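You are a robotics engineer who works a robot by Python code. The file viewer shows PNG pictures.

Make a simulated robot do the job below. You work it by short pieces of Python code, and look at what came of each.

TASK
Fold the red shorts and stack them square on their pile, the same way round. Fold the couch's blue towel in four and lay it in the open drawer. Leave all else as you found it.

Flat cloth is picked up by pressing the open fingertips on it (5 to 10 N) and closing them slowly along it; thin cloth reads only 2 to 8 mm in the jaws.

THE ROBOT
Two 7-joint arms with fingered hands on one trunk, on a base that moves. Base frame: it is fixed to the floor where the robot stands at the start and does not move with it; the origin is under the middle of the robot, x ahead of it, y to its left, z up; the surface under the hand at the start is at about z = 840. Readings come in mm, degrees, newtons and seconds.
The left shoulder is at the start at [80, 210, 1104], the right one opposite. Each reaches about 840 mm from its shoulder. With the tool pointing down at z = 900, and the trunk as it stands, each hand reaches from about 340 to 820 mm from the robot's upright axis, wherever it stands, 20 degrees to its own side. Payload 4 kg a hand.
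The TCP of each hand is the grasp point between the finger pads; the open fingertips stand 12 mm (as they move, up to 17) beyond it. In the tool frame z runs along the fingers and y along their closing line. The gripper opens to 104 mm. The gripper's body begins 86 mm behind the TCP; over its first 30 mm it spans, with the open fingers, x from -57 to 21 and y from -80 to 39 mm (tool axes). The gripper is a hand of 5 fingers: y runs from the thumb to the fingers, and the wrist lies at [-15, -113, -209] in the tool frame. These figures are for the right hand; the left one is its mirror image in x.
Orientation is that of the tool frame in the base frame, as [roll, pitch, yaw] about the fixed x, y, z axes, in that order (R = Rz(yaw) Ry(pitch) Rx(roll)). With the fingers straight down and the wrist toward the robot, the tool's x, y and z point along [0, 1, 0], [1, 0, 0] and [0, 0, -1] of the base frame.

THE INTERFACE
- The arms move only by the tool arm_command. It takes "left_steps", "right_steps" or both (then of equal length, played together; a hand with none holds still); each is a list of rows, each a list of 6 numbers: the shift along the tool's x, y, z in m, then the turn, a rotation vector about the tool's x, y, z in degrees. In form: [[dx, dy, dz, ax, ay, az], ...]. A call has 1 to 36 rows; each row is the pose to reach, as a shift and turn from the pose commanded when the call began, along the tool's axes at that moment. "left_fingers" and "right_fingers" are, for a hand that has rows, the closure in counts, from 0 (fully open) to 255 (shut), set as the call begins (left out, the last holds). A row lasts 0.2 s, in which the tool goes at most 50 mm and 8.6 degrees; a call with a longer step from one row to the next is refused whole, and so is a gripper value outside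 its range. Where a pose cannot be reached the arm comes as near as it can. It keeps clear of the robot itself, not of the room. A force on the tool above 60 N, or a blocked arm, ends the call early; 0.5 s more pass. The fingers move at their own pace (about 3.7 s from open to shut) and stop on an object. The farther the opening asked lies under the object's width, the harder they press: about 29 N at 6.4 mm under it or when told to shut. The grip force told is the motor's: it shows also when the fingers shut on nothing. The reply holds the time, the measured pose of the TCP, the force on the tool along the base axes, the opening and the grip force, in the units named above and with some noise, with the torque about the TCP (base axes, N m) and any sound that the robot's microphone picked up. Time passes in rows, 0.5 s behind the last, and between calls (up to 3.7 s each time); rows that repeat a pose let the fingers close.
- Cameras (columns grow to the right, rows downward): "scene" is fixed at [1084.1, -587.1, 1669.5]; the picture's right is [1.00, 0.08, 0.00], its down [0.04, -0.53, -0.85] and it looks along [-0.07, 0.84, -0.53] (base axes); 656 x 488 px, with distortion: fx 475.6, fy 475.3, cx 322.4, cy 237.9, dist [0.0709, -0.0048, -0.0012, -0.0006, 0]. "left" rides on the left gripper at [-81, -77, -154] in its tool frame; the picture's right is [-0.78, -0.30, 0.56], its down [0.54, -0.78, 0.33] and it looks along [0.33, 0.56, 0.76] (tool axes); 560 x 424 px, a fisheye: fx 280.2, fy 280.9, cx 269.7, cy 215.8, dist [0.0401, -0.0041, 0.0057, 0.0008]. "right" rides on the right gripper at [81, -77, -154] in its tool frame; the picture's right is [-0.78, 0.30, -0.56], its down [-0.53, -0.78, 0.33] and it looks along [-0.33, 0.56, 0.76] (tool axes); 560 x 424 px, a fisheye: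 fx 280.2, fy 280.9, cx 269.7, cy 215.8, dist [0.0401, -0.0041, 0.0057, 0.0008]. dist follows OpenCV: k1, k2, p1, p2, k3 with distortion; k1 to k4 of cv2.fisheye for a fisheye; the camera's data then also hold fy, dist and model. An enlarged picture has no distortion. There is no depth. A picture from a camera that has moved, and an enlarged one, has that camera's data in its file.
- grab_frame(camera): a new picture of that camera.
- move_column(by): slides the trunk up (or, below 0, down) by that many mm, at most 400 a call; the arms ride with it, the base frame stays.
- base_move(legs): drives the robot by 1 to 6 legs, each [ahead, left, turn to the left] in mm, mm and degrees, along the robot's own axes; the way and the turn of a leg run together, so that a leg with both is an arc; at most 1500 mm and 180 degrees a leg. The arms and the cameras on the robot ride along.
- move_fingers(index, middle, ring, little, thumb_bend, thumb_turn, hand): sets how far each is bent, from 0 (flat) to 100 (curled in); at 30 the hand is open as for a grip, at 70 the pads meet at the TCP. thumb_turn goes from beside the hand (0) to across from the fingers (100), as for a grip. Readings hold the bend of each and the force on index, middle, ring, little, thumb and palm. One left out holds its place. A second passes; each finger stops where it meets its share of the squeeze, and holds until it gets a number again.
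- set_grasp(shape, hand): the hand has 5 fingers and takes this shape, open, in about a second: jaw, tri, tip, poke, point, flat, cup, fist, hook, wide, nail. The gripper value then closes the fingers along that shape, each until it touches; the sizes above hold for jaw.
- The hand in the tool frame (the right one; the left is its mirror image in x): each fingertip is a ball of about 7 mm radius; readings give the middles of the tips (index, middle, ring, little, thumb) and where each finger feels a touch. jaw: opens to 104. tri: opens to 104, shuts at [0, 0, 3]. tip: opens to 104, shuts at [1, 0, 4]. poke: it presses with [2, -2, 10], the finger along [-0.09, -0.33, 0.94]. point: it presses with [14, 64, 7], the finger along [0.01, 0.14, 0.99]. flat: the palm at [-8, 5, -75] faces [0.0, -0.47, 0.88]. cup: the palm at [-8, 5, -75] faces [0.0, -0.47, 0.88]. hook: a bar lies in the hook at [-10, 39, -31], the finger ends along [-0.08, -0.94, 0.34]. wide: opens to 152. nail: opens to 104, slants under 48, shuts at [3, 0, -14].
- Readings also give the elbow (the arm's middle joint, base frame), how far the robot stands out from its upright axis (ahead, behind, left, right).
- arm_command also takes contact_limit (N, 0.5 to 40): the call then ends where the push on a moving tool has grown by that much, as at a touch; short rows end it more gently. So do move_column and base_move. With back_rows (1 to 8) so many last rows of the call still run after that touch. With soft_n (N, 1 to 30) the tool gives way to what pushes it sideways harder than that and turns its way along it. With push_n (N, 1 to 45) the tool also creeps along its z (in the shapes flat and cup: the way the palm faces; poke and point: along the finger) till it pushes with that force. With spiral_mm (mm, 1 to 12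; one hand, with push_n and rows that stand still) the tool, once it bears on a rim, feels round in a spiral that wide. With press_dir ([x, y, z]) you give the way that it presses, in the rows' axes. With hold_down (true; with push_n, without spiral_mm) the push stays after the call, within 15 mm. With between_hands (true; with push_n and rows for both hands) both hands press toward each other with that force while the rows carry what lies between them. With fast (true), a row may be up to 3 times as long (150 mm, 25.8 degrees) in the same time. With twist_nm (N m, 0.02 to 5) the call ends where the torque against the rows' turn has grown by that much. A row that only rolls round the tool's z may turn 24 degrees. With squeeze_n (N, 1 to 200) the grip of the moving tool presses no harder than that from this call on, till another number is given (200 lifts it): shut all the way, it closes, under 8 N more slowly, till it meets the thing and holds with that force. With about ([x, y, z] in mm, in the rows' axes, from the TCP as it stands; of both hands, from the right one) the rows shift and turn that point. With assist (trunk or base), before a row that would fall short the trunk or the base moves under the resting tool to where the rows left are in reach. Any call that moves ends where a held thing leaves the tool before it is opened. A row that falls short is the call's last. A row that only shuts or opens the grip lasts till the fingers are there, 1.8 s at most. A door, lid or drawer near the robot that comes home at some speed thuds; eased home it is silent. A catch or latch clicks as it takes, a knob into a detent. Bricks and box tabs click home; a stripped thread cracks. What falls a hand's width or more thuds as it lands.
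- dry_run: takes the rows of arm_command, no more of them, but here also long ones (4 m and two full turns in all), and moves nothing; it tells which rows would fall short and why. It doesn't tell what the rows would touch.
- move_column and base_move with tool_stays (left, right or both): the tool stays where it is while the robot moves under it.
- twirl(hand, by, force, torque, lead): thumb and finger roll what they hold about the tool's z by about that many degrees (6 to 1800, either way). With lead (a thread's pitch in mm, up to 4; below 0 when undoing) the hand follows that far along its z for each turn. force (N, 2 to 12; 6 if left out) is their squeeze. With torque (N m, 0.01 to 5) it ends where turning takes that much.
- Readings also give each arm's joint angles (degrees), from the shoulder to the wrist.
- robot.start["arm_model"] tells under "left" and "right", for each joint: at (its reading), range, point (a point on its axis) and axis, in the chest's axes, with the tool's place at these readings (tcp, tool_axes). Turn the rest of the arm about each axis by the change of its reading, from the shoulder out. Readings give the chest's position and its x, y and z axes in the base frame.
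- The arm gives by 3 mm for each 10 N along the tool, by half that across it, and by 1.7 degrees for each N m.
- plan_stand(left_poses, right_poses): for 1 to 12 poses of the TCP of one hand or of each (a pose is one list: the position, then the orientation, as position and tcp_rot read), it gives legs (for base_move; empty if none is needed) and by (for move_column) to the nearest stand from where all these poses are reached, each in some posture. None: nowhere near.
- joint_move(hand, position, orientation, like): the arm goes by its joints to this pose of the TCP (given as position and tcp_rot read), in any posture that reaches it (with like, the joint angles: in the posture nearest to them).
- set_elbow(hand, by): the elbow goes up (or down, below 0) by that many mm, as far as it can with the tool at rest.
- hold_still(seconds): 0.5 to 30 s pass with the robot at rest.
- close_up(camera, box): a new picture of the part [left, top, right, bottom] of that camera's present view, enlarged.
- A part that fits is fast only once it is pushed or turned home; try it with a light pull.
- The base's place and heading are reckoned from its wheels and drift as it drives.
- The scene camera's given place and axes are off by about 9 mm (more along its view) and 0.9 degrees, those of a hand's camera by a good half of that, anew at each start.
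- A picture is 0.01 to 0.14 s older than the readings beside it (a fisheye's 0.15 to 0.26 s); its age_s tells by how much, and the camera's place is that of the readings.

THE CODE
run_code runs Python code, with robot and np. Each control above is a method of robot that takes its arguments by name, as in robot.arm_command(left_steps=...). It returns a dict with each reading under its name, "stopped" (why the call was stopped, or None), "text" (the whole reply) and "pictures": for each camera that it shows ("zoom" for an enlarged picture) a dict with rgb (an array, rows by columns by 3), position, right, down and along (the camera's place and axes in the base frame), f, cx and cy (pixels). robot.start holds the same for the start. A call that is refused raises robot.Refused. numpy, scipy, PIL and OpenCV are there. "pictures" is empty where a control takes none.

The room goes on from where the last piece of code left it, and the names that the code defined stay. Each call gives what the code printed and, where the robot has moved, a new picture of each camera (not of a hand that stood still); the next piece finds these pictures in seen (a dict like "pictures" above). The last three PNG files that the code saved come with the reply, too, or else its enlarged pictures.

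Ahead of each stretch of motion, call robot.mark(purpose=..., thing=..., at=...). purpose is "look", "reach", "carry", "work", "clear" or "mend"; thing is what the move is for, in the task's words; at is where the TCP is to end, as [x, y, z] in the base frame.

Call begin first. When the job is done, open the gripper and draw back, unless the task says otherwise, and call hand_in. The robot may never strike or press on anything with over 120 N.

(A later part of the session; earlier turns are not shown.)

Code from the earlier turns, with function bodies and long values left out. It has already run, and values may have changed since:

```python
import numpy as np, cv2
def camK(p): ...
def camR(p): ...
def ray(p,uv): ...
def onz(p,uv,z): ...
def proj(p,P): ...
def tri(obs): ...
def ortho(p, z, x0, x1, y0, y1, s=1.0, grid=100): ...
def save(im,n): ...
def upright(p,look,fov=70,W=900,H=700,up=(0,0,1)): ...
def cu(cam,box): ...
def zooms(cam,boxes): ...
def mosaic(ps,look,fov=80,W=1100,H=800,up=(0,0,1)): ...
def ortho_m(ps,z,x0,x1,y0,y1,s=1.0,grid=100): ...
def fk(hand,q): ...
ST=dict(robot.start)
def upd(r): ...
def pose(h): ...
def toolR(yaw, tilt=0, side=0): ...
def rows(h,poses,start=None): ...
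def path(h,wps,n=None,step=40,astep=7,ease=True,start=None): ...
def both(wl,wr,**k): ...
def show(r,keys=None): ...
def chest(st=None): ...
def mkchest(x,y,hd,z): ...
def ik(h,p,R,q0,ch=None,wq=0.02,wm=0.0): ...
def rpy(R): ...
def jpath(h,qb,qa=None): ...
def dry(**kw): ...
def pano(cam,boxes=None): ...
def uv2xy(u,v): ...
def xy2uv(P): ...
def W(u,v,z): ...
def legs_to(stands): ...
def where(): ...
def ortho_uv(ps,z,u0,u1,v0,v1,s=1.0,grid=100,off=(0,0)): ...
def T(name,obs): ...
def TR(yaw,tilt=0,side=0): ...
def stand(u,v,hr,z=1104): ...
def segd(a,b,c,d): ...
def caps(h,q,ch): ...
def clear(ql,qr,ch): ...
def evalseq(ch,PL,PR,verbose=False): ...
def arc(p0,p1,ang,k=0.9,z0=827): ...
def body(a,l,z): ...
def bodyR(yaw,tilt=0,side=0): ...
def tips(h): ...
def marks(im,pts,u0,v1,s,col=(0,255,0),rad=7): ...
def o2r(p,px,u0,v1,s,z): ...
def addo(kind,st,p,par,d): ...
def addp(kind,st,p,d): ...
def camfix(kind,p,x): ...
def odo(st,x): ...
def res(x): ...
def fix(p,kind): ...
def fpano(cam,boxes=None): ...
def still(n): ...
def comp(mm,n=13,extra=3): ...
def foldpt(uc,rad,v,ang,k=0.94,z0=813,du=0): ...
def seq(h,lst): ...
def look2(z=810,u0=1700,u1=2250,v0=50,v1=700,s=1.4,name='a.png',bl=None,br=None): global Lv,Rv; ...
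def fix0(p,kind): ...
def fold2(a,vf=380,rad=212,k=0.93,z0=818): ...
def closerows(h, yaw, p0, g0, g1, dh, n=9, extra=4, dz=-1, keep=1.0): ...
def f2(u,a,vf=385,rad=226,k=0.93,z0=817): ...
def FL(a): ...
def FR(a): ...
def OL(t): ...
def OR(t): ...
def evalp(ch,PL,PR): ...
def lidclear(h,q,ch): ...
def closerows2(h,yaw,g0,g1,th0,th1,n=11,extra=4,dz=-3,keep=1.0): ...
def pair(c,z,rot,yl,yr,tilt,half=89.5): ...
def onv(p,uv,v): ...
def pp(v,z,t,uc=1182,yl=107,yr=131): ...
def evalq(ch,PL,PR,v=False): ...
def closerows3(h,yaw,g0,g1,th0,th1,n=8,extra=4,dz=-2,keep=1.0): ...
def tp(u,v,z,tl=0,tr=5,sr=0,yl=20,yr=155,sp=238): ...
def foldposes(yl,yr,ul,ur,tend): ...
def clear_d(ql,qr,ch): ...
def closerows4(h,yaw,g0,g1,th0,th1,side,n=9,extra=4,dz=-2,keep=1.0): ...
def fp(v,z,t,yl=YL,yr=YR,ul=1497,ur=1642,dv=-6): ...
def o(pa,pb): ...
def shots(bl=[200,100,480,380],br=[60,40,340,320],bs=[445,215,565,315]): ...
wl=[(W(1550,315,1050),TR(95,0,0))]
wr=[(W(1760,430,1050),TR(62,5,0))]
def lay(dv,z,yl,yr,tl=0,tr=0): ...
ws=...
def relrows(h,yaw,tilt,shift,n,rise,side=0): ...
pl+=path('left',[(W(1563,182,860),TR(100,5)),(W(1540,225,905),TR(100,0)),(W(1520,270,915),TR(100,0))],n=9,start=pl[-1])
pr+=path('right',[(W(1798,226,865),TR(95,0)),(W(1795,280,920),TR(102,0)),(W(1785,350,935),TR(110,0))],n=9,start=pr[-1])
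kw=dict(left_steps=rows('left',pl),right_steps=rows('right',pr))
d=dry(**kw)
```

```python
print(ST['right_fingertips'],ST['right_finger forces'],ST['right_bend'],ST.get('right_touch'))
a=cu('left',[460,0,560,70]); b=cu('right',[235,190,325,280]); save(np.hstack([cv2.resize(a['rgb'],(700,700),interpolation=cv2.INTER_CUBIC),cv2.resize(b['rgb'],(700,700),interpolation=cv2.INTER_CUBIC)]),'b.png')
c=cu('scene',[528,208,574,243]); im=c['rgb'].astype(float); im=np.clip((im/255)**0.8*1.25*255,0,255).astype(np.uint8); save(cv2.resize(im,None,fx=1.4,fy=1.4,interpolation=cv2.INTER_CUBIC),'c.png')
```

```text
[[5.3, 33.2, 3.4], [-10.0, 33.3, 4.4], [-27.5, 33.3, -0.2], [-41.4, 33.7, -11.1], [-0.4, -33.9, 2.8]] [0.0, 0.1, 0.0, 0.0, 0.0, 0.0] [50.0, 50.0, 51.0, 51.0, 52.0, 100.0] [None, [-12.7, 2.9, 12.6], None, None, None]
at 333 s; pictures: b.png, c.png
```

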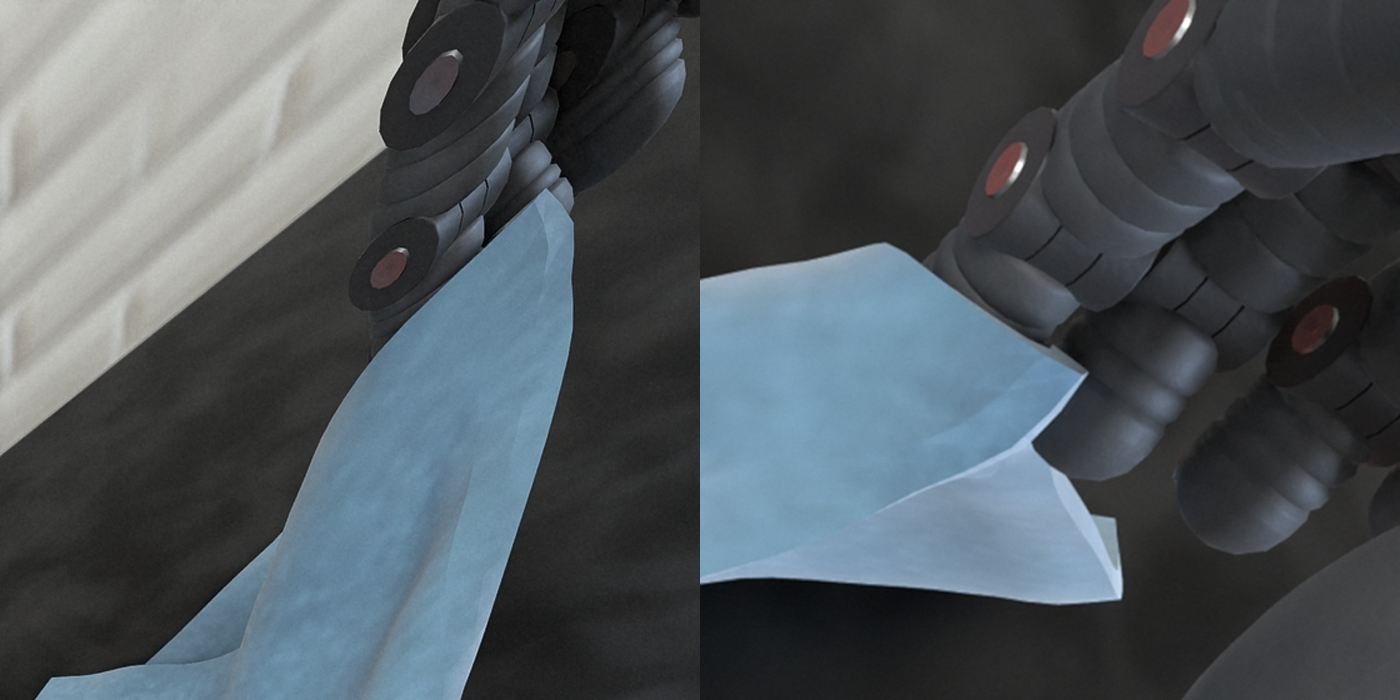

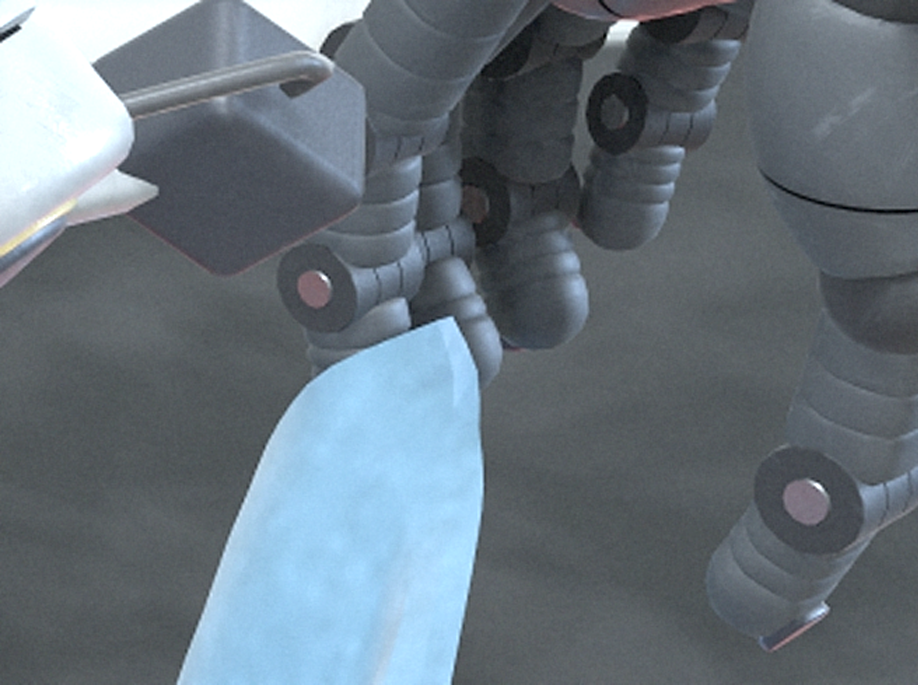

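```python
wr=[(W(1815,320,900),TR(112,0)),(W(1835,300,845),TR(114,0))]
kw=dict(right_steps=rows('right',path('right',wr,step=18))); d=dry(**kw); print(d)
robot.mark(purpose='mend',thing='blue towel',at=[float(a) for a in wr[-1][0]])
r=upd(robot.arm_command(**kw)); print(r['stopped'])
r=upd(robot.move_fingers(hand='right',index=28)); print(r['stopped']); where(); print(ST['right_fingertips'])
b=cu('right',[130,110,380,360]); c=cu('scene',[500,220,620,310]); save(np.hstack([cv2.resize(b['rgb'],(600,600)),cv2.resize(c['rgb'],(800,600))]),'b.png')
```

```text
every row is in reach
None
None
robot uv [1703. -244.] 103.0 chest z 1089.9
  left [1520.1  270.9  914.4] [-179.7, 0.1, -160.7] F [-0.6, 1.2, -1.0] w 51.8 elbow [ 1.268e+03 -1.000e+00  1.121e+03] q [28.4, 96.0, -88.0, 96.2, 62.1, -76.6, 69.1]
  right [1835.1  299.6  844.5] [-179.9, 0.0, -147.0] F [-1.2, -0.7, 0.3] w 78.8 elbow [2124.   26.  969.] q [67.5, 66.8, -80.6, 108.3, 54.5, -71.8, 25.6]
[[6.2, 60.4, 2.2], [-10.9, 32.9, 4.2], [-27.5, 33.3, -0.2], [-41.4, 33.7, -11.1], [-0.4, -33.9, 2.8]]
at 337 s; pictures: scene, right, b.png
```

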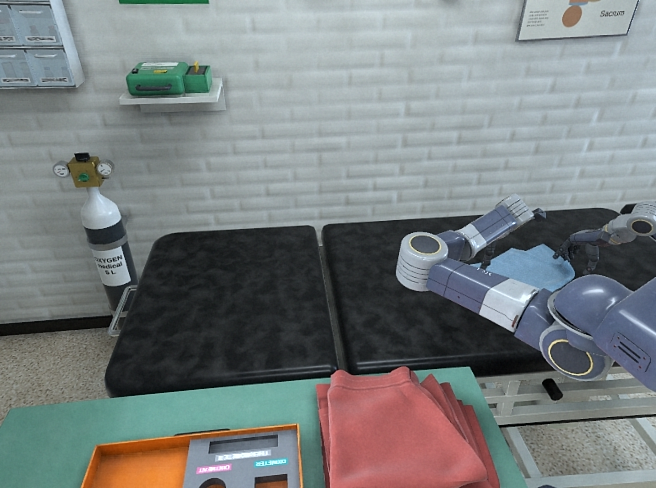

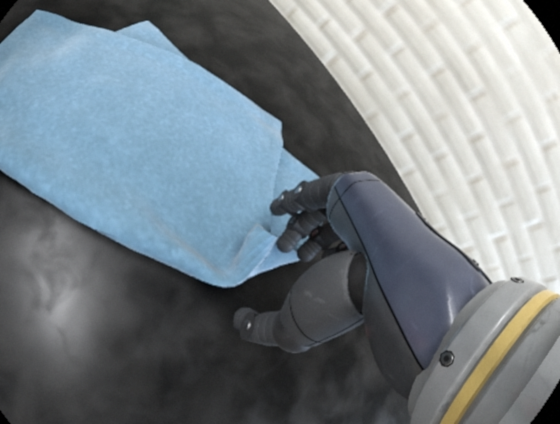

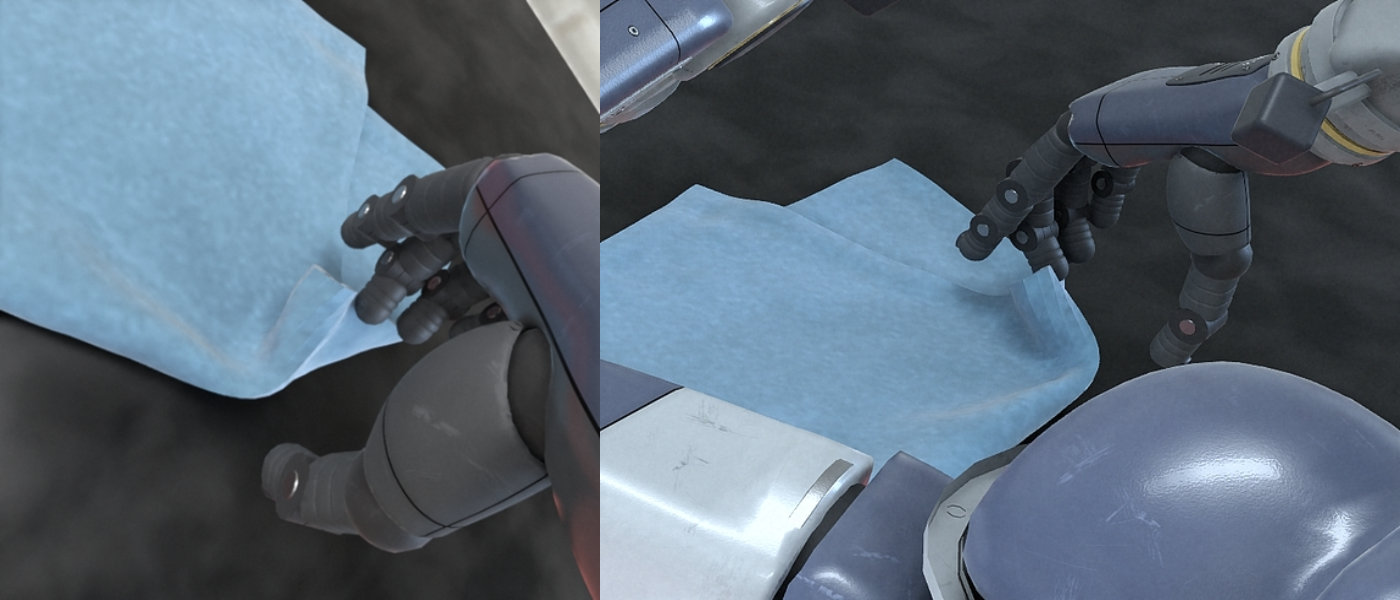

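```python
wr=[(W(1838,302,880),TR(114,0)),(W(1810,350,915),TR(118,0)),(W(1775,400,910),TR(124,-2))]
kw=dict(right_steps=rows('right',path('right',wr,step=22))); d=dry(**kw); print(d)
robot.mark(purpose='mend',thing='blue towel',at=[float(a) for a in wr[-1][0]])
r=upd(robot.arm_command(right_fingers=140,**kw)); print(r['stopped']); where(); print(ST['right_fingertips'],ST['right_shape'])
look2(806,1450,1900,130,540,1.5)
c=cu('scene',[470,215,620,325]); save(c['rgb'],'b.png')
```

```text
every row is in reach
None
robot uv [1703. -244.] 103.0 chest z 1090.7
  left [1519.9  271.   914.3] [-179.7, 0.1, -160.7] F [-0.9, 0.9, -1.5] w 51.8 elbow [ 1.268e+03 -1.000e+00  1.121e+03] q [28.4, 95.9, -88.1, 96.4, 61.9, -76.5, 69.3]
  right [1774.9  400.1  909.7] [-178.1, 0.3, -136.9] F [-0.7, -0.6, 0.3] w 46.5 elbow [2059.  124. 1032.] q [44.4, 79.9, -70.2, 79.2, 69.6, -72.4, 9.8]
[[6.5, 31.1, 3.6], [-11.0, 29.6, 3.3], [-27.9, 31.6, -0.3], [-42.5, 33.4, -12.4], [0.1, -31.2, 3.2]] jaw
at 339 s; pictures: scene, right, a.png, b.png
```

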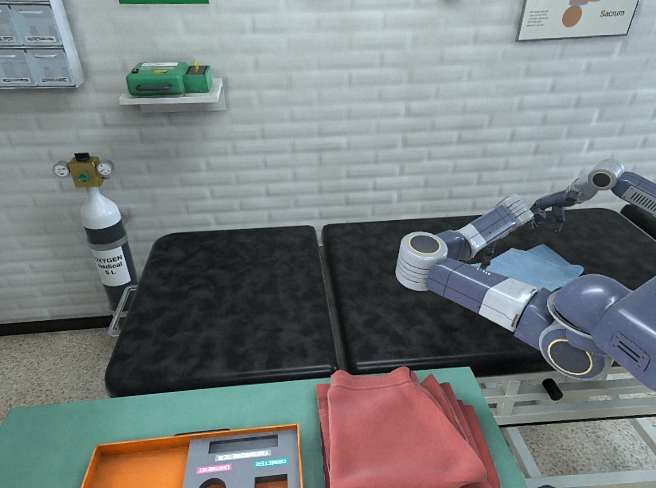

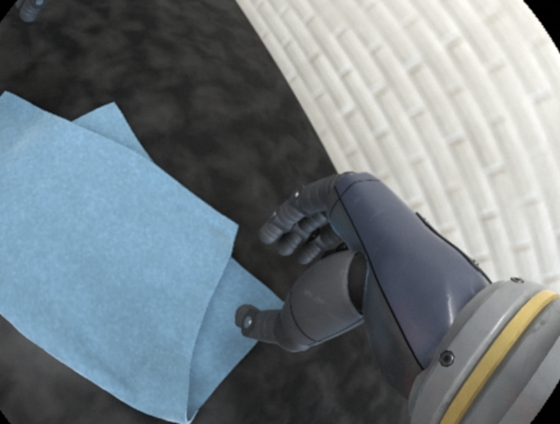

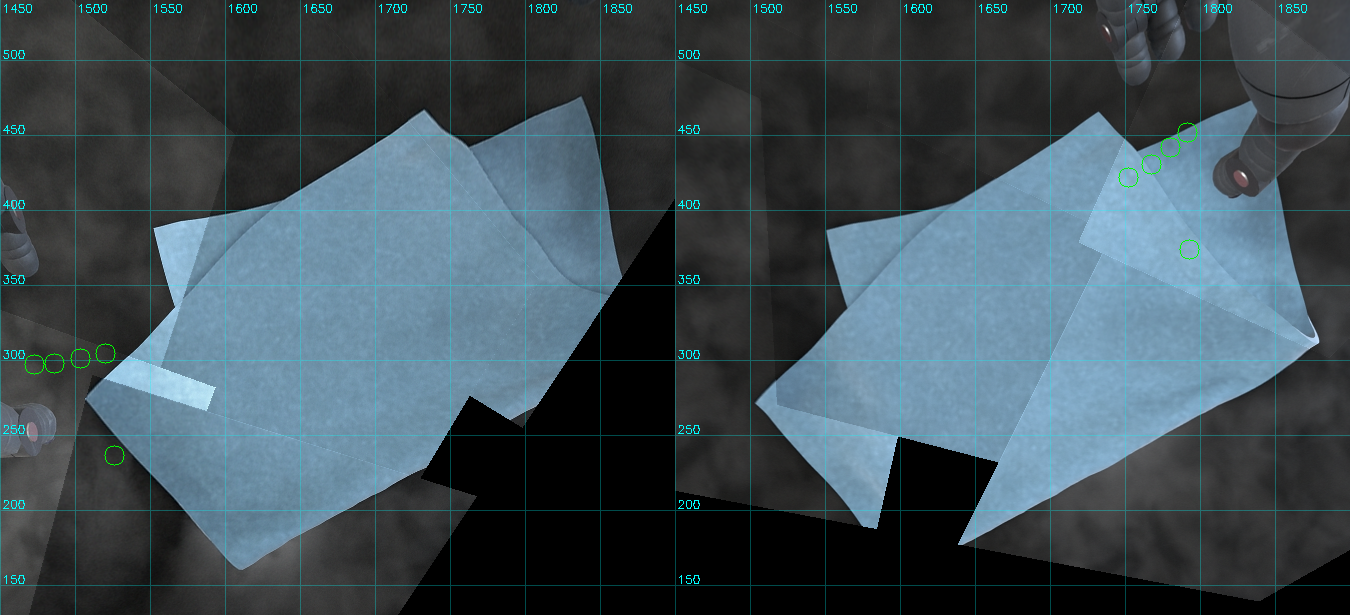

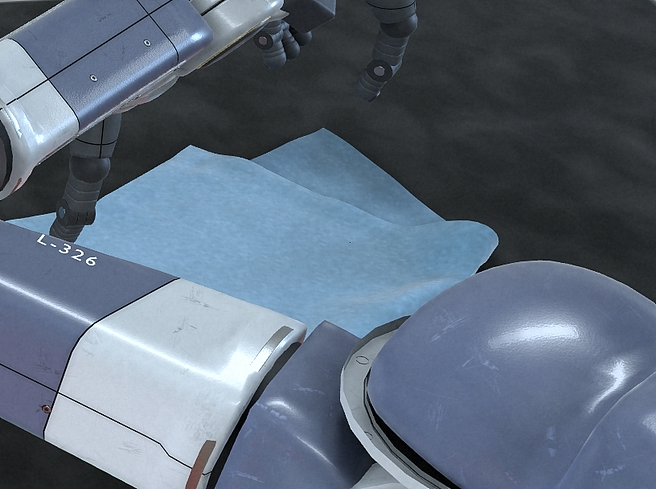

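```python
YL,YR=97,113
gl,gr=(1569,379),(1824,455)
wl=[(W(1550,345,890),TR(98,-1)),(W(*gl,850),TR(YL,-3)),(W(*gl,830),TR(YL,-3))]
wr=[(W(1808,438,885),TR(117,-2)),(W(*gr,850),TR(YR,-3)),(W(*gr,830),TR(YR,-3))]
kw=both(wl,wr,step=20); d=dry(**kw); print(len(kw['left_steps']),d)
print(dry(**both([(W(*gl,808),TR(YL,-3))],[(W(*gr,808),TR(YR,-3))])))
if d.startswith('every'):
    robot.mark(purpose='mend',thing='blue towel',at=[float(a) for a in W(*gr,814)])
    r=upd(robot.arm_command(left_fingers=180,right_fingers=180,**kw)); print(r['stopped']); where()
    print(xy2uv(tips('left')).round(),xy2uv(tips('right')).round())
    a=cu('left',[190,150,400,360]); b=cu('right',[160,150,370,360]); save(np.hstack([a['rgb'],b['rgb']]),'b.png')
    A=ortho_uv([fix(a,'left')],805,1510,1640,310,430,5,50); marks(A,xy2uv(tips('left')),1510,430,5)
    B=ortho_uv([fix(b,'right')],805,1760,1890,390,510,5,50); marks(B,xy2uv(tips('right')),1760,510,5)
    save(np.hstack([A,B]),'a.png')
```

```text
11 every row is in reach
every row is in reach
None
robot uv [1703. -244.] 103.0 chest z 1090.2
  left [1569.6  378.6  830.2] [-177.3, -0.3, -164.2] F [1.2, -0.8, -0.6] w 28.7 elbow [1354.   61. 1076.] q [7.9, 87.0, -94.9, 62.5, 61.1, -63.0, 56.7]
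  right [1824.2  455.   829.8] [-176.8, -0.3, -147.8] F [-0.3, 0.3, -0.2] w 29.0 elbow [2050.  121. 1002.] q [43.2, 74.0, -74.0, 65.4, 63.6, -63.6, 9.4]
[[1573.  401.  825.]
 [1556.  399.  825.]
 [1540.  398.  829.]
 [1525.  400.  842.]
 [1572.  356.  828.]] [[1810.  473.  824.]
 [1825.  480.  824.]
 [1841.  487.  829.]
 [1853.  496.  841.]
 [1833.  434.  828.]]
at 342 s; pictures: scene, right, left, b.png, a.png
```

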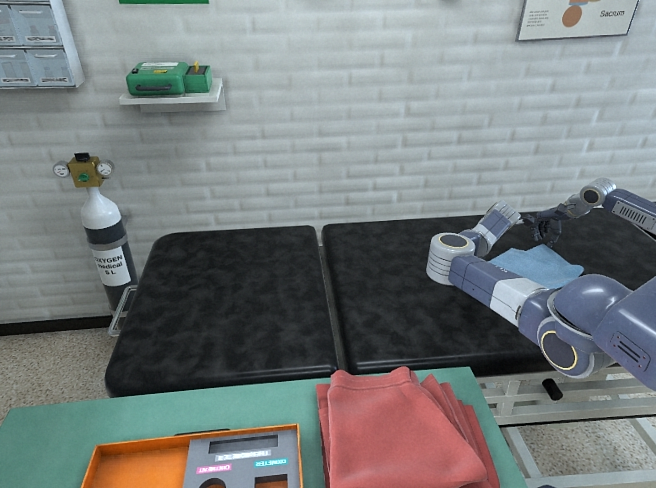

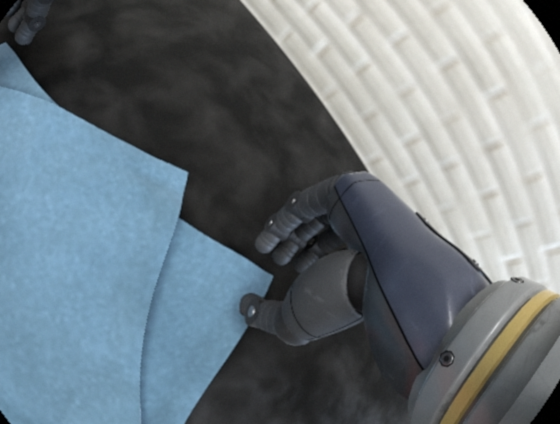

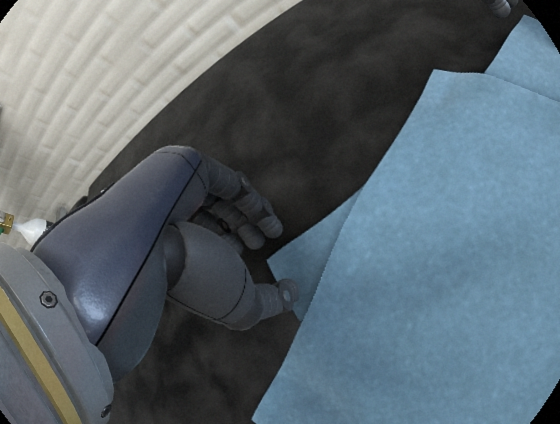

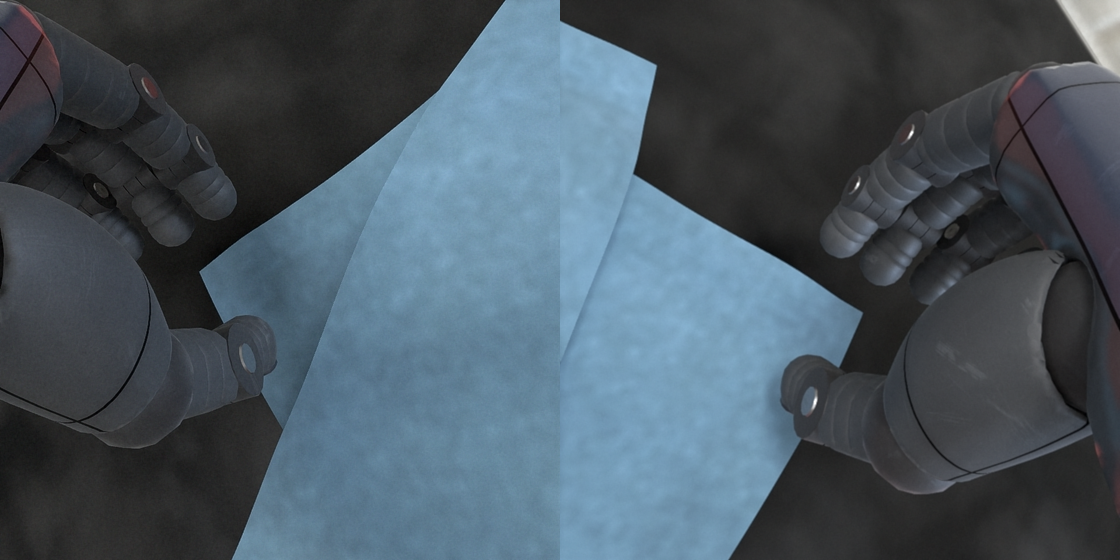

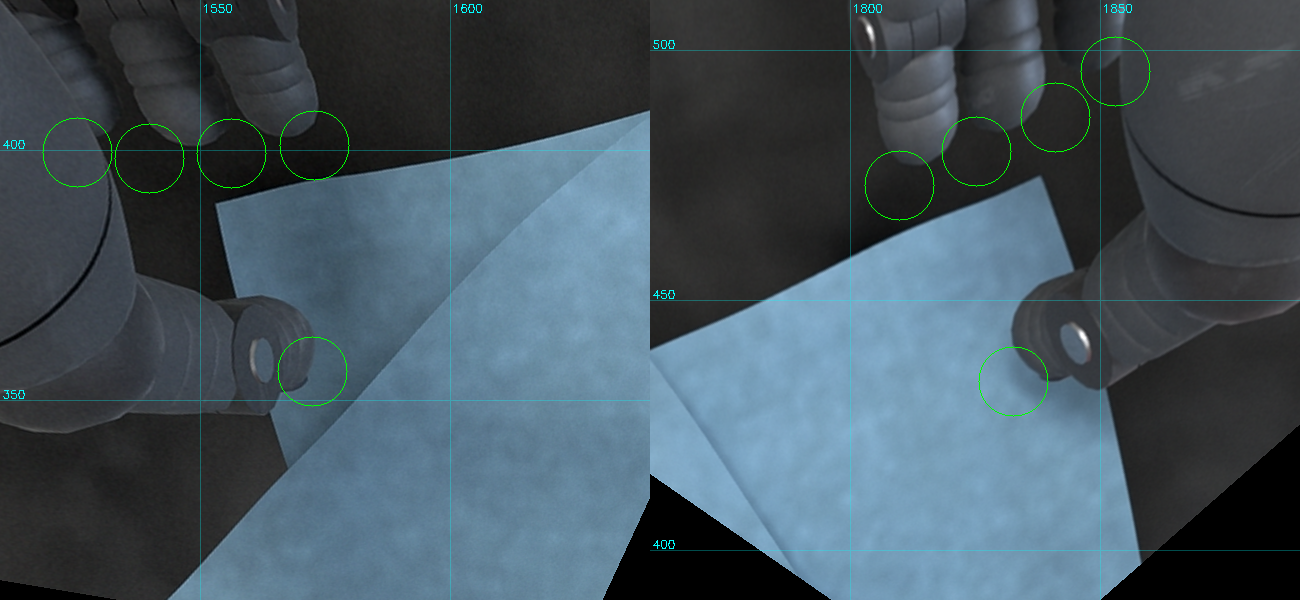

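```python
pl=[(W(1568,380,824),TR(YL,-3))]*7; pr=[(W(1824,454,824),TR(YR,-3))]*7
r=upd(robot.arm_command(left_steps=rows('left',pl),right_steps=rows('right',pr),push_n=6)); print(r['stopped']); where()
print(xy2uv(tips('left')).round(),xy2uv(tips('right')).round(),ST['left_finger forces'],ST['right_finger forces'])
pl=closerows4('left',YL,22,9,-2.5,-6,0,n=5,extra=4,keep=-0.7); pr=closerows4('right',YR,22,9,-2.5,-6,0,n=5,extra=4,keep=-0.7)
kw=dict(left_steps=rows('left',pl),right_steps=rows('right',pr))
if max(ST['left_position'][2],ST['right_position'][2])<817:
    r=upd(robot.arm_command(left_fingers=255,right_fingers=255,push_n=7,**kw)); print(r['stopped']); where()
    for h in('left','right'): print(ST[h+'_fingertips'],xy2uv(tips(h)).round())
a=cu('left',[190,150,400,360]); b=cu('right',[160,150,370,360]); save(np.hstack([a['rgb'],b['rgb']]),'b.png')
```

```text
None
robot uv [1703. -244.] 103.0 chest z 1090.4
  left [1567.5  379.6  813.7] [-177.1, 0.1, -163.7] F [-0.1, 0.4, 5.4] w 30.4 elbow [1356.   61. 1065.] q [7.7, 84.8, -95.2, 61.0, 59.7, -61.6, 56.9]
  right [1823.9  453.3  812.4] [-177.5, 0.0, -148.3] F [0.9, 1.2, 6.3] w 30.1 elbow [2050.  117.  991.] q [43.5, 71.6, -74.9, 65.7, 61.2, -61.4, 10.2]
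[[1571.  402.  808.]
 [1554.  400.  808.]
 [1537.  399.  812.]
 [1523.  400.  825.]
 [1571.  357.  812.]] [[1810.  471.  807.]
 [1825.  478.  807.]
 [1841.  485.  812.]
 [1853.  494.  824.]
 [1832.  432.  810.]] [3.7, 0.6, 0.0, 0.1, 0.1, 0.0] [2.8, 0.8, 0.1, 0.0, 0.0, 0.0]
None
robot uv [1703. -244.] 103.0 chest z 1090.3
  left [1569.3  370.2  814.3] [-174.1, 0.1, -164.3] F [2.3, -0.8, 6.3] w 0.0 elbow [1357.   60. 1065.] q [7.6, 84.9, -94.0, 60.5, 62.7, -63.8, 54.1]
  right [1826.4  444.4  813.2] [-173.8, 0.1, -148.0] F [-2.0, -0.4, 5.5] w 0.0 elbow [2047.  121.  997.] q [42.6, 72.8, -74.7, 64.6, 62.9, -65.3, 9.4]
[[-7.6, 6.9, 5.6], [13.8, 1.7, 4.1], [28.1, -0.4, 0.0], [43.4, 0.6, -11.5], [-0.9, -7.8, 4.1]] [[1576.  377.  808.]
 [1555.  370.  810.]
 [1541.  366.  814.]
 [1526.  367.  826.]
 [1571.  362.  811.]]
[[7.2, 5.9, 5.1], [-9.3, 4.3, 4.8], [-28.5, -0.1, -0.4], [-42.9, 1.0, -12.9], [-0.7, -8.7, 3.8]] [[1818.  446.  807.]
 [1834.  451.  808.]
 [1853.  455.  814.]
 [1865.  463.  826.]
 [1831.  436.  810.]]
at 346 s; pictures: scene, right, left, b.png
```

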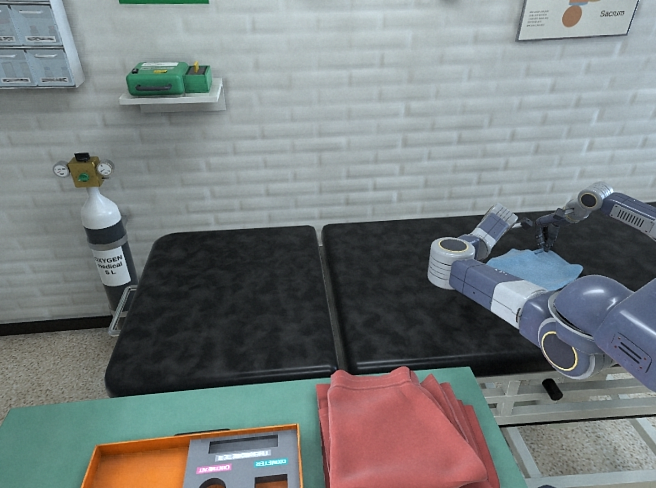

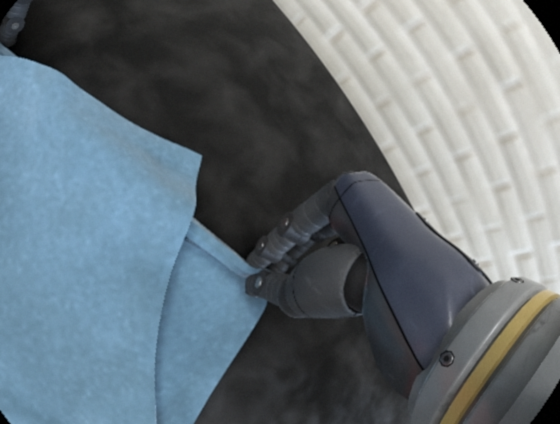

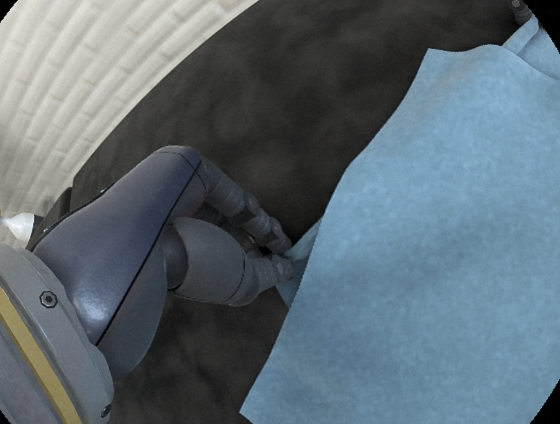

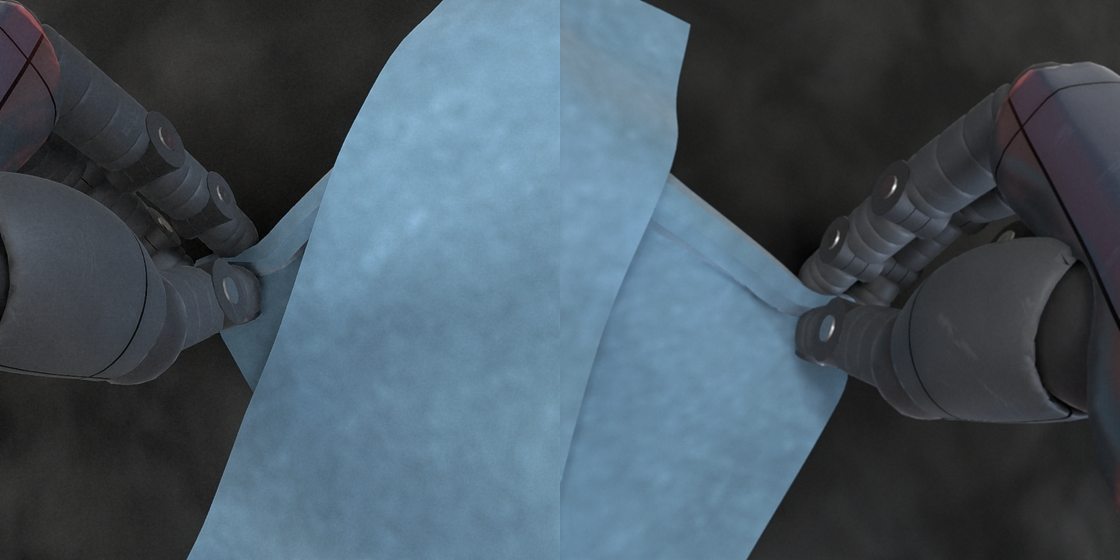

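```python
ROT=8; E0=np.array([1625,410.])
def up(a,z,t=0,rot=ROT,half=132,c0=None,lat=0):
    s=np.array([-np.sin(np.radians(rot)),np.cos(np.radians(rot))]); d=np.array([s[1],-s[0]]); c=(E0 if c0 is None else c0)+a*s+lat*d
    return (W(*(c-half*d),z),TR(90+rot-6,t)),(W(*(c+half*d),z),TR(90+rot+6,t))
ch=chest()
for t in (0,15,30):
    ws=[up(0,1000,t/2),up(10,1215,t),up(-100,1080,t*0.7),up(-205,975,t*0.3),up(-35,820,-4)]
    print(t,evalq(ch,[w[0] for w in ws],[w[1] for w in ws],True))
for dy in (0,10,20):
    PL=[(W(1650,245,z),TR(ROT+dy,0)) for z in (818,1000)]; PR=[(W(1631,380,z),TR(180+ROT-dy,0)) for z in (818,1000)]
    print(dy,evalq(ch,PL,PR,True))
```

```text
[ 16.1  97.2 -74.9  58.6  69.  -74.9  32. ] 0.0 [1321.   39. 1123.] | [ 36.2  96.9 -74.1  71.2  70.6 -76.6  34.4] 0.0 [2027.  150. 1120.] 69
[-11.2 123.  -60.8   3.   60.6 -87.2   2.9] 1.3 [1458.   44. 1246.] | [ 18.  120.3 -63.6  30.7  74.4 -93.3  13.2] 0.0 [1933.  143. 1234.] 70
[ 24.2 102.5 -62.6  78.8  71.4 -92.1  41.3] 0.0 [1291.   12. 1147.] | [ 44.7 104.2 -61.8  88.4  77.7 -91.7  42.8] 0.0 [2061.  123. 1154.] 69
[ 37.2  95.4 -71.9 111.9  68.7 -87.9  62.3] 0.0 [1241.  -36. 1113.] | [ 57.9  96.2 -69.3 120.6  73.2 -87.3  61.4] 0.0 [2117.   82. 1115.] 69
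[ 20.9  79.7 -86.7  68.6  58.1 -63.3  41.6] 0.0 [1301.   22. 1037.] | [ 41.1  79.8 -88.9  80.4  57.6 -64.2  43.5] 0.0 [2048.  134. 1036.] 67
0 {'err': 1.3, 'el': 3.0, 'clear': 67, 'marg': 1.0}
[ 20.9  96.2 -77.1  68.2  64.1 -68.5  39. ] 0.0 [1300.   25. 1119.] | [ 40.7  96.  -75.8  79.7  65.3 -70.2  40.4] 0.0 [2048.  138. 1116.] 73
[ 11.5 115.8 -64.4  45.2  69.3 -78.5  24.1] 0.0 [1353.   30. 1214.] | [ 32.4 115.1 -60.3  57.9  72.1 -81.7  26.7] 0.0 [2000.  137. 1208.] 76
[ 30.9 103.7 -66.5  90.2  67.9 -82.   49. ] 0.0 [1267.  -13. 1154.] | [ 50.3 102.8 -62.4  99.1  71.1 -83.9  48.6] 0.0 [2084.  106. 1147.] 74
[ 39.4  97.2 -74.2 115.8  65.5 -83.8  66.1] 0.0 [1235.  -46. 1123.] | [ 59.9  96.2 -70.3 124.5  68.9 -84.5  64. ] 0.0 [2124.   74. 1115.] 71
[ 21.   80.4 -87.6  68.6  58.9 -62.8  42. ] 0.0 [1301.   22. 1040.] | [ 41.1  79.9 -89.1  80.4  57.7 -64.1  43.6] 0.0 [2048.  134. 1037.] 67
15 {'err': 0, 'el': 45.2, 'clear': 67, 'marg': 8.2}
[ 24.9  95.  -79.3  76.3  56.8 -62.7  46.5] 0.0 [1284.   12. 1114.] | [ 44.6  94.6 -77.8  87.1  57.8 -64.2  47.1] 0.0 [2065.  127. 1109.] 77
[ 22.3 111.2 -65.   66.5  60.4 -66.3  38.4] 0.0 [1305.    8. 1192.] | [ 42.  110.3 -60.5  76.6  62.9 -69.1  38.7] 0.0 [2046.  124. 1185.] 83
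[ 35.6 102.  -68.7 100.2  58.  -75.2  56.9] 0.0 [1250.  -31. 1146.] | [ 55.1 100.6 -64.1 108.8  61.4 -76.8  55.3] 0.0 [2104.   91. 1136.] 80
[ 40.9  96.9 -75.6 119.6  60.4 -81.9  69.3] 0.0 [1231.  -52. 1122.] | [ 61.7  95.8 -71.6 128.2  63.8 -82.2  66.8] 0.0 [2129.   66. 1113.] 74
[ 21.   80.3 -87.5  68.6  58.8 -62.9  42. ] 0.0 [1301.   22. 1040.] | [ 41.1  79.9 -89.1  80.4  57.8 -64.1  43.6] 0.0 [2048.  134. 1037.] 67
30 {'err': 0, 'el': 66.5, 'clear': 67, 'marg': 12.8}
[ 14.8  68.6 -73.1  71.6  90.1 -71.3 -45.8] 0.0 [1336.   24.  976.] | [ 14.   73.3 -60.4  38.8  90.5 -79.2 -67.9] 0.0 [1915.  167.  994.] 45
[ 10.9  88.4 -60.9  68.3 100.2 -86.8 -36.2] 0.0 [1346.   55. 1073.] | [ 11.3  92.6 -55.   34.1  94.8 -93.8 -59.3] 0.0 [1899.  183. 1092.] 45
0 {'err': 0, 'el': 34.1, 'clear': 45, 'marg': 21.2}
[ 17.8  69.6 -77.2  77.2  86.2 -65.1 -32.5] 0.0 [1323.   18.  983.] | [ 18.4  71.9 -64.3  47.6  88.8 -72.7 -54.6] 0.0 [1936.  162.  988.] 38
[ 13.7  89.2 -63.2  74.   97.3 -81.8 -24.4] 0.0 [1332.   48. 1078.] | [ 15.5  91.2 -57.4  43.5  94.  -87.9 -46.3] 0.0 [1922.  182. 1086.] 37
10 {'err': 0, 'el': 43.5, 'clear': 37, 'marg': 27.1}
[ 20.   71.8 -82.   82.2  81.3 -59.3 -17.4] 0.0 [1311.   15.  995.] | [ 22.   71.5 -68.8  55.   85.8 -66.5 -40.6] 0.0 [1954.  158.  988.] 24
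[ 16.   90.9 -66.   79.   93.9 -77.4 -11.8] 0.0 [1322.   42. 1088.] | [ 18.9  90.8 -60.3  51.2  92.1 -82.6 -33.4] 0.0 [1940.  180. 1084.] 24
20 {'err': 0, 'el': 51.2, 'clear': 24, 'marg': 32.4}
at 346 s; pictures: none, as the robot has not moved
```

```python
ws=[((W(1569,370,835),TR(97,-5)),(W(1824,444,835),TR(113,-5))),((W(1555,372,885),TR(96,-1)),(W(1811,437,885),TR(111,-1))),((W(1535,374,960),TR(95,4)),(W(1793,431,960),TR(109,4)))]
kw=both([w[0] for w in ws],[w[1] for w in ws],step=18); d=dry(**kw); print(len(kw['left_steps']),d)
if d.startswith('every'):
    robot.mark(purpose='mend',thing='blue towel',at=[float(a) for a in up(10,1215,20)[1][0]])
    r=upd(robot.arm_command(**kw)); print(r['stopped']); where()
    _=shots([220,40,560,420],[0,40,340,420],[440,170,620,320])
```

```text
11 every row is in reach
None
robot uv [1703. -244.] 103.0 chest z 1089.1
  left [1534.5  374.9  955.3] [176.5, -0.2, -166.0] F [0.7, 1.2, -0.1] w 0.0 elbow [1316.   37. 1129.] q [16.7, 97.8, -86.1, 71.4, 65.2, -69.1, 51.5]
  right [1793.8  431.9  957.3] [176.0, 0.0, -151.8] F [0.1, -0.8, -0.6] w 0.0 elbow [2060.  127. 1050.] q [44.3, 84.0, -67.4, 79.1, 62.0, -73.3, 24.8]
at 351 s; pictures: scene, right, left, b.png, c.png
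```

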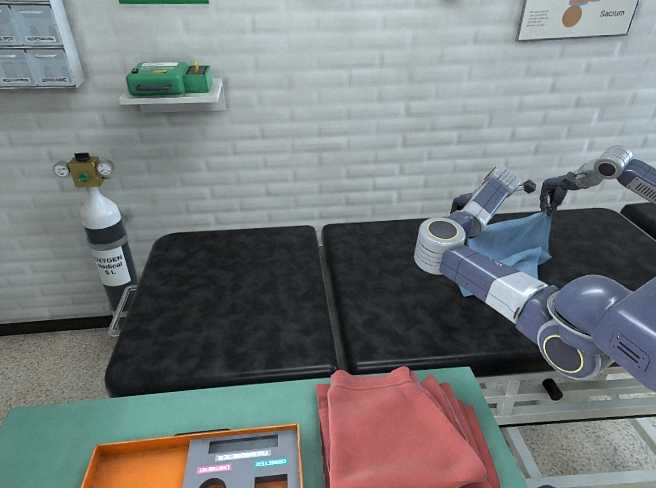

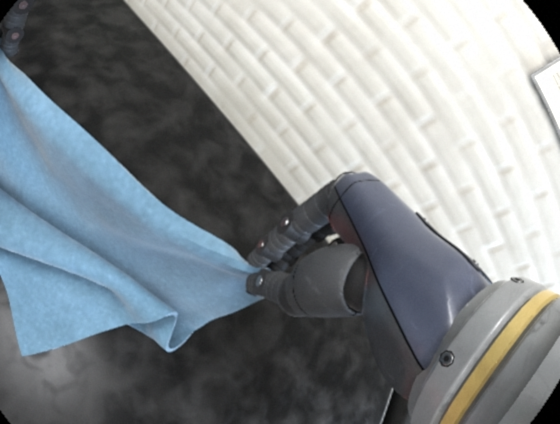

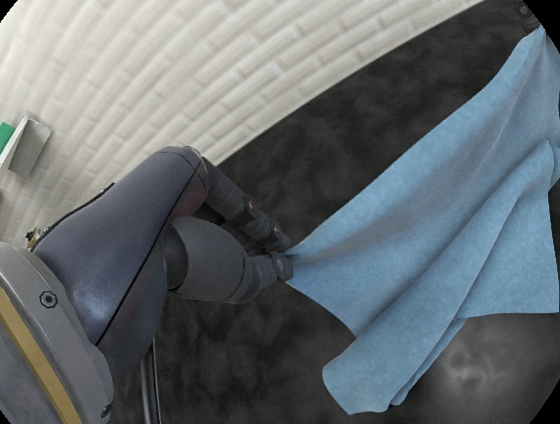

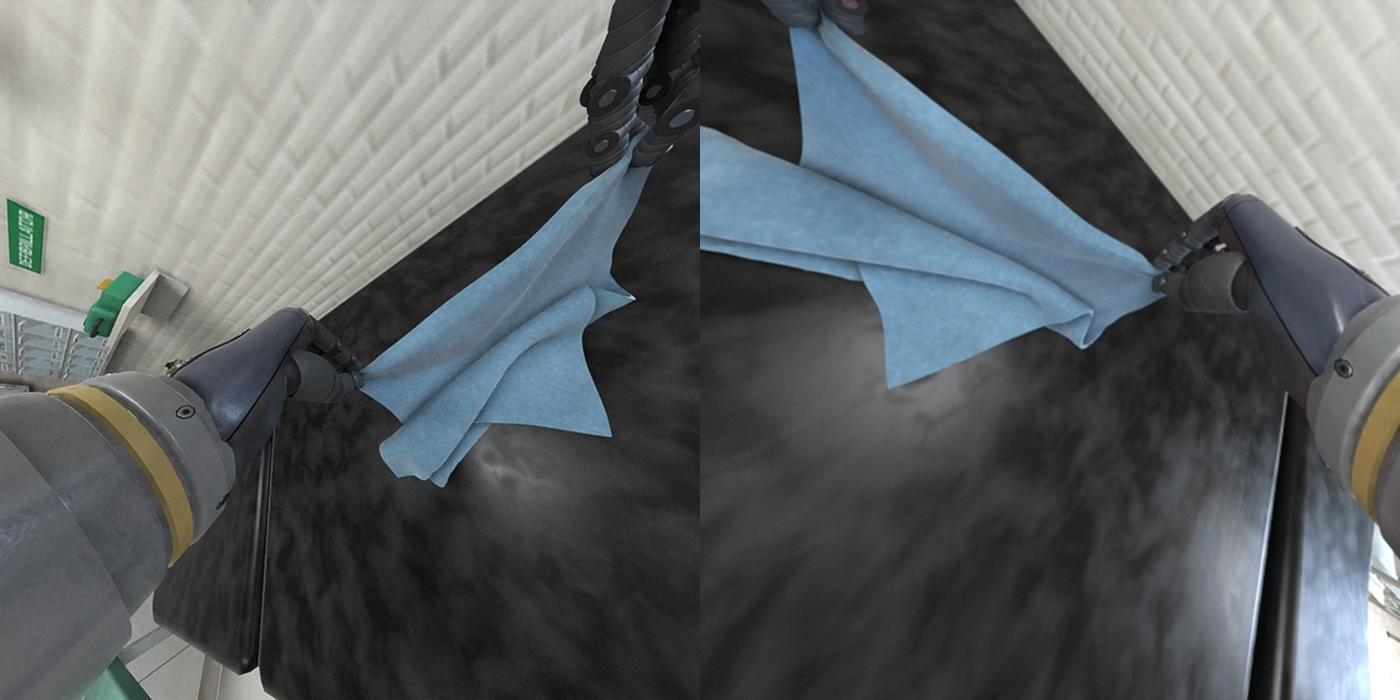

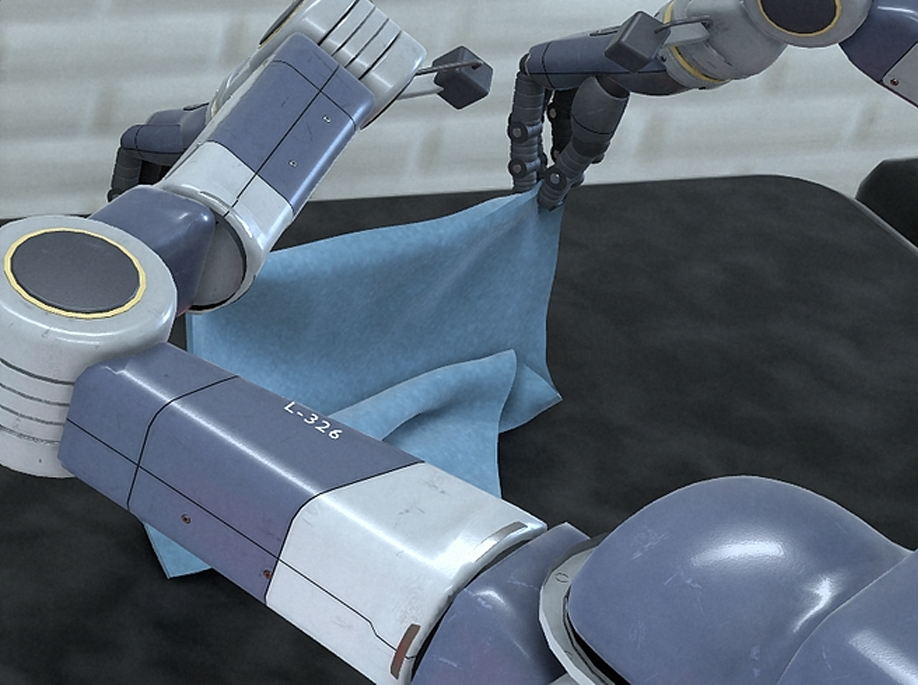

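```python
ws=[up(-5,1080,12,half=133,lat=15),up(10,1222,20,half=133)]
kw=both([w[0] for w in ws],[w[1] for w in ws],step=24); d=dry(**kw); print(len(kw['left_steps']),d)
if d.startswith('every'):
    r=upd(robot.arm_command(**kw)); print(r['stopped']); where()
    _=shots([220,40,560,420],[0,40,340,420],[400,80,620,300])
```

```text
15 every row is in reach
None
robot uv [1703. -244.] 103.0 chest z 1089.5
  left [1490.6  400.4 1222.2] [159.7, 0.0, -169.0] F [0.4, 0.2, -2.4] w 0.0 elbow [1337.   31. 1194.] q [14.1, 112.4, -57.6, 53.5, 61.0, -78.3, 27.3]
  right [1755.7  439.  1221.8] [160.0, 0.0, -157.1] F [-1.0, 0.8, -0.6] w 0.0 elbow [1991.  155. 1165.] q [30.5, 107.1, -46.4, 64.3, 56.3, -86.5, 25.9]
at 357 s; pictures: scene, right, left, b.png, c.png
```

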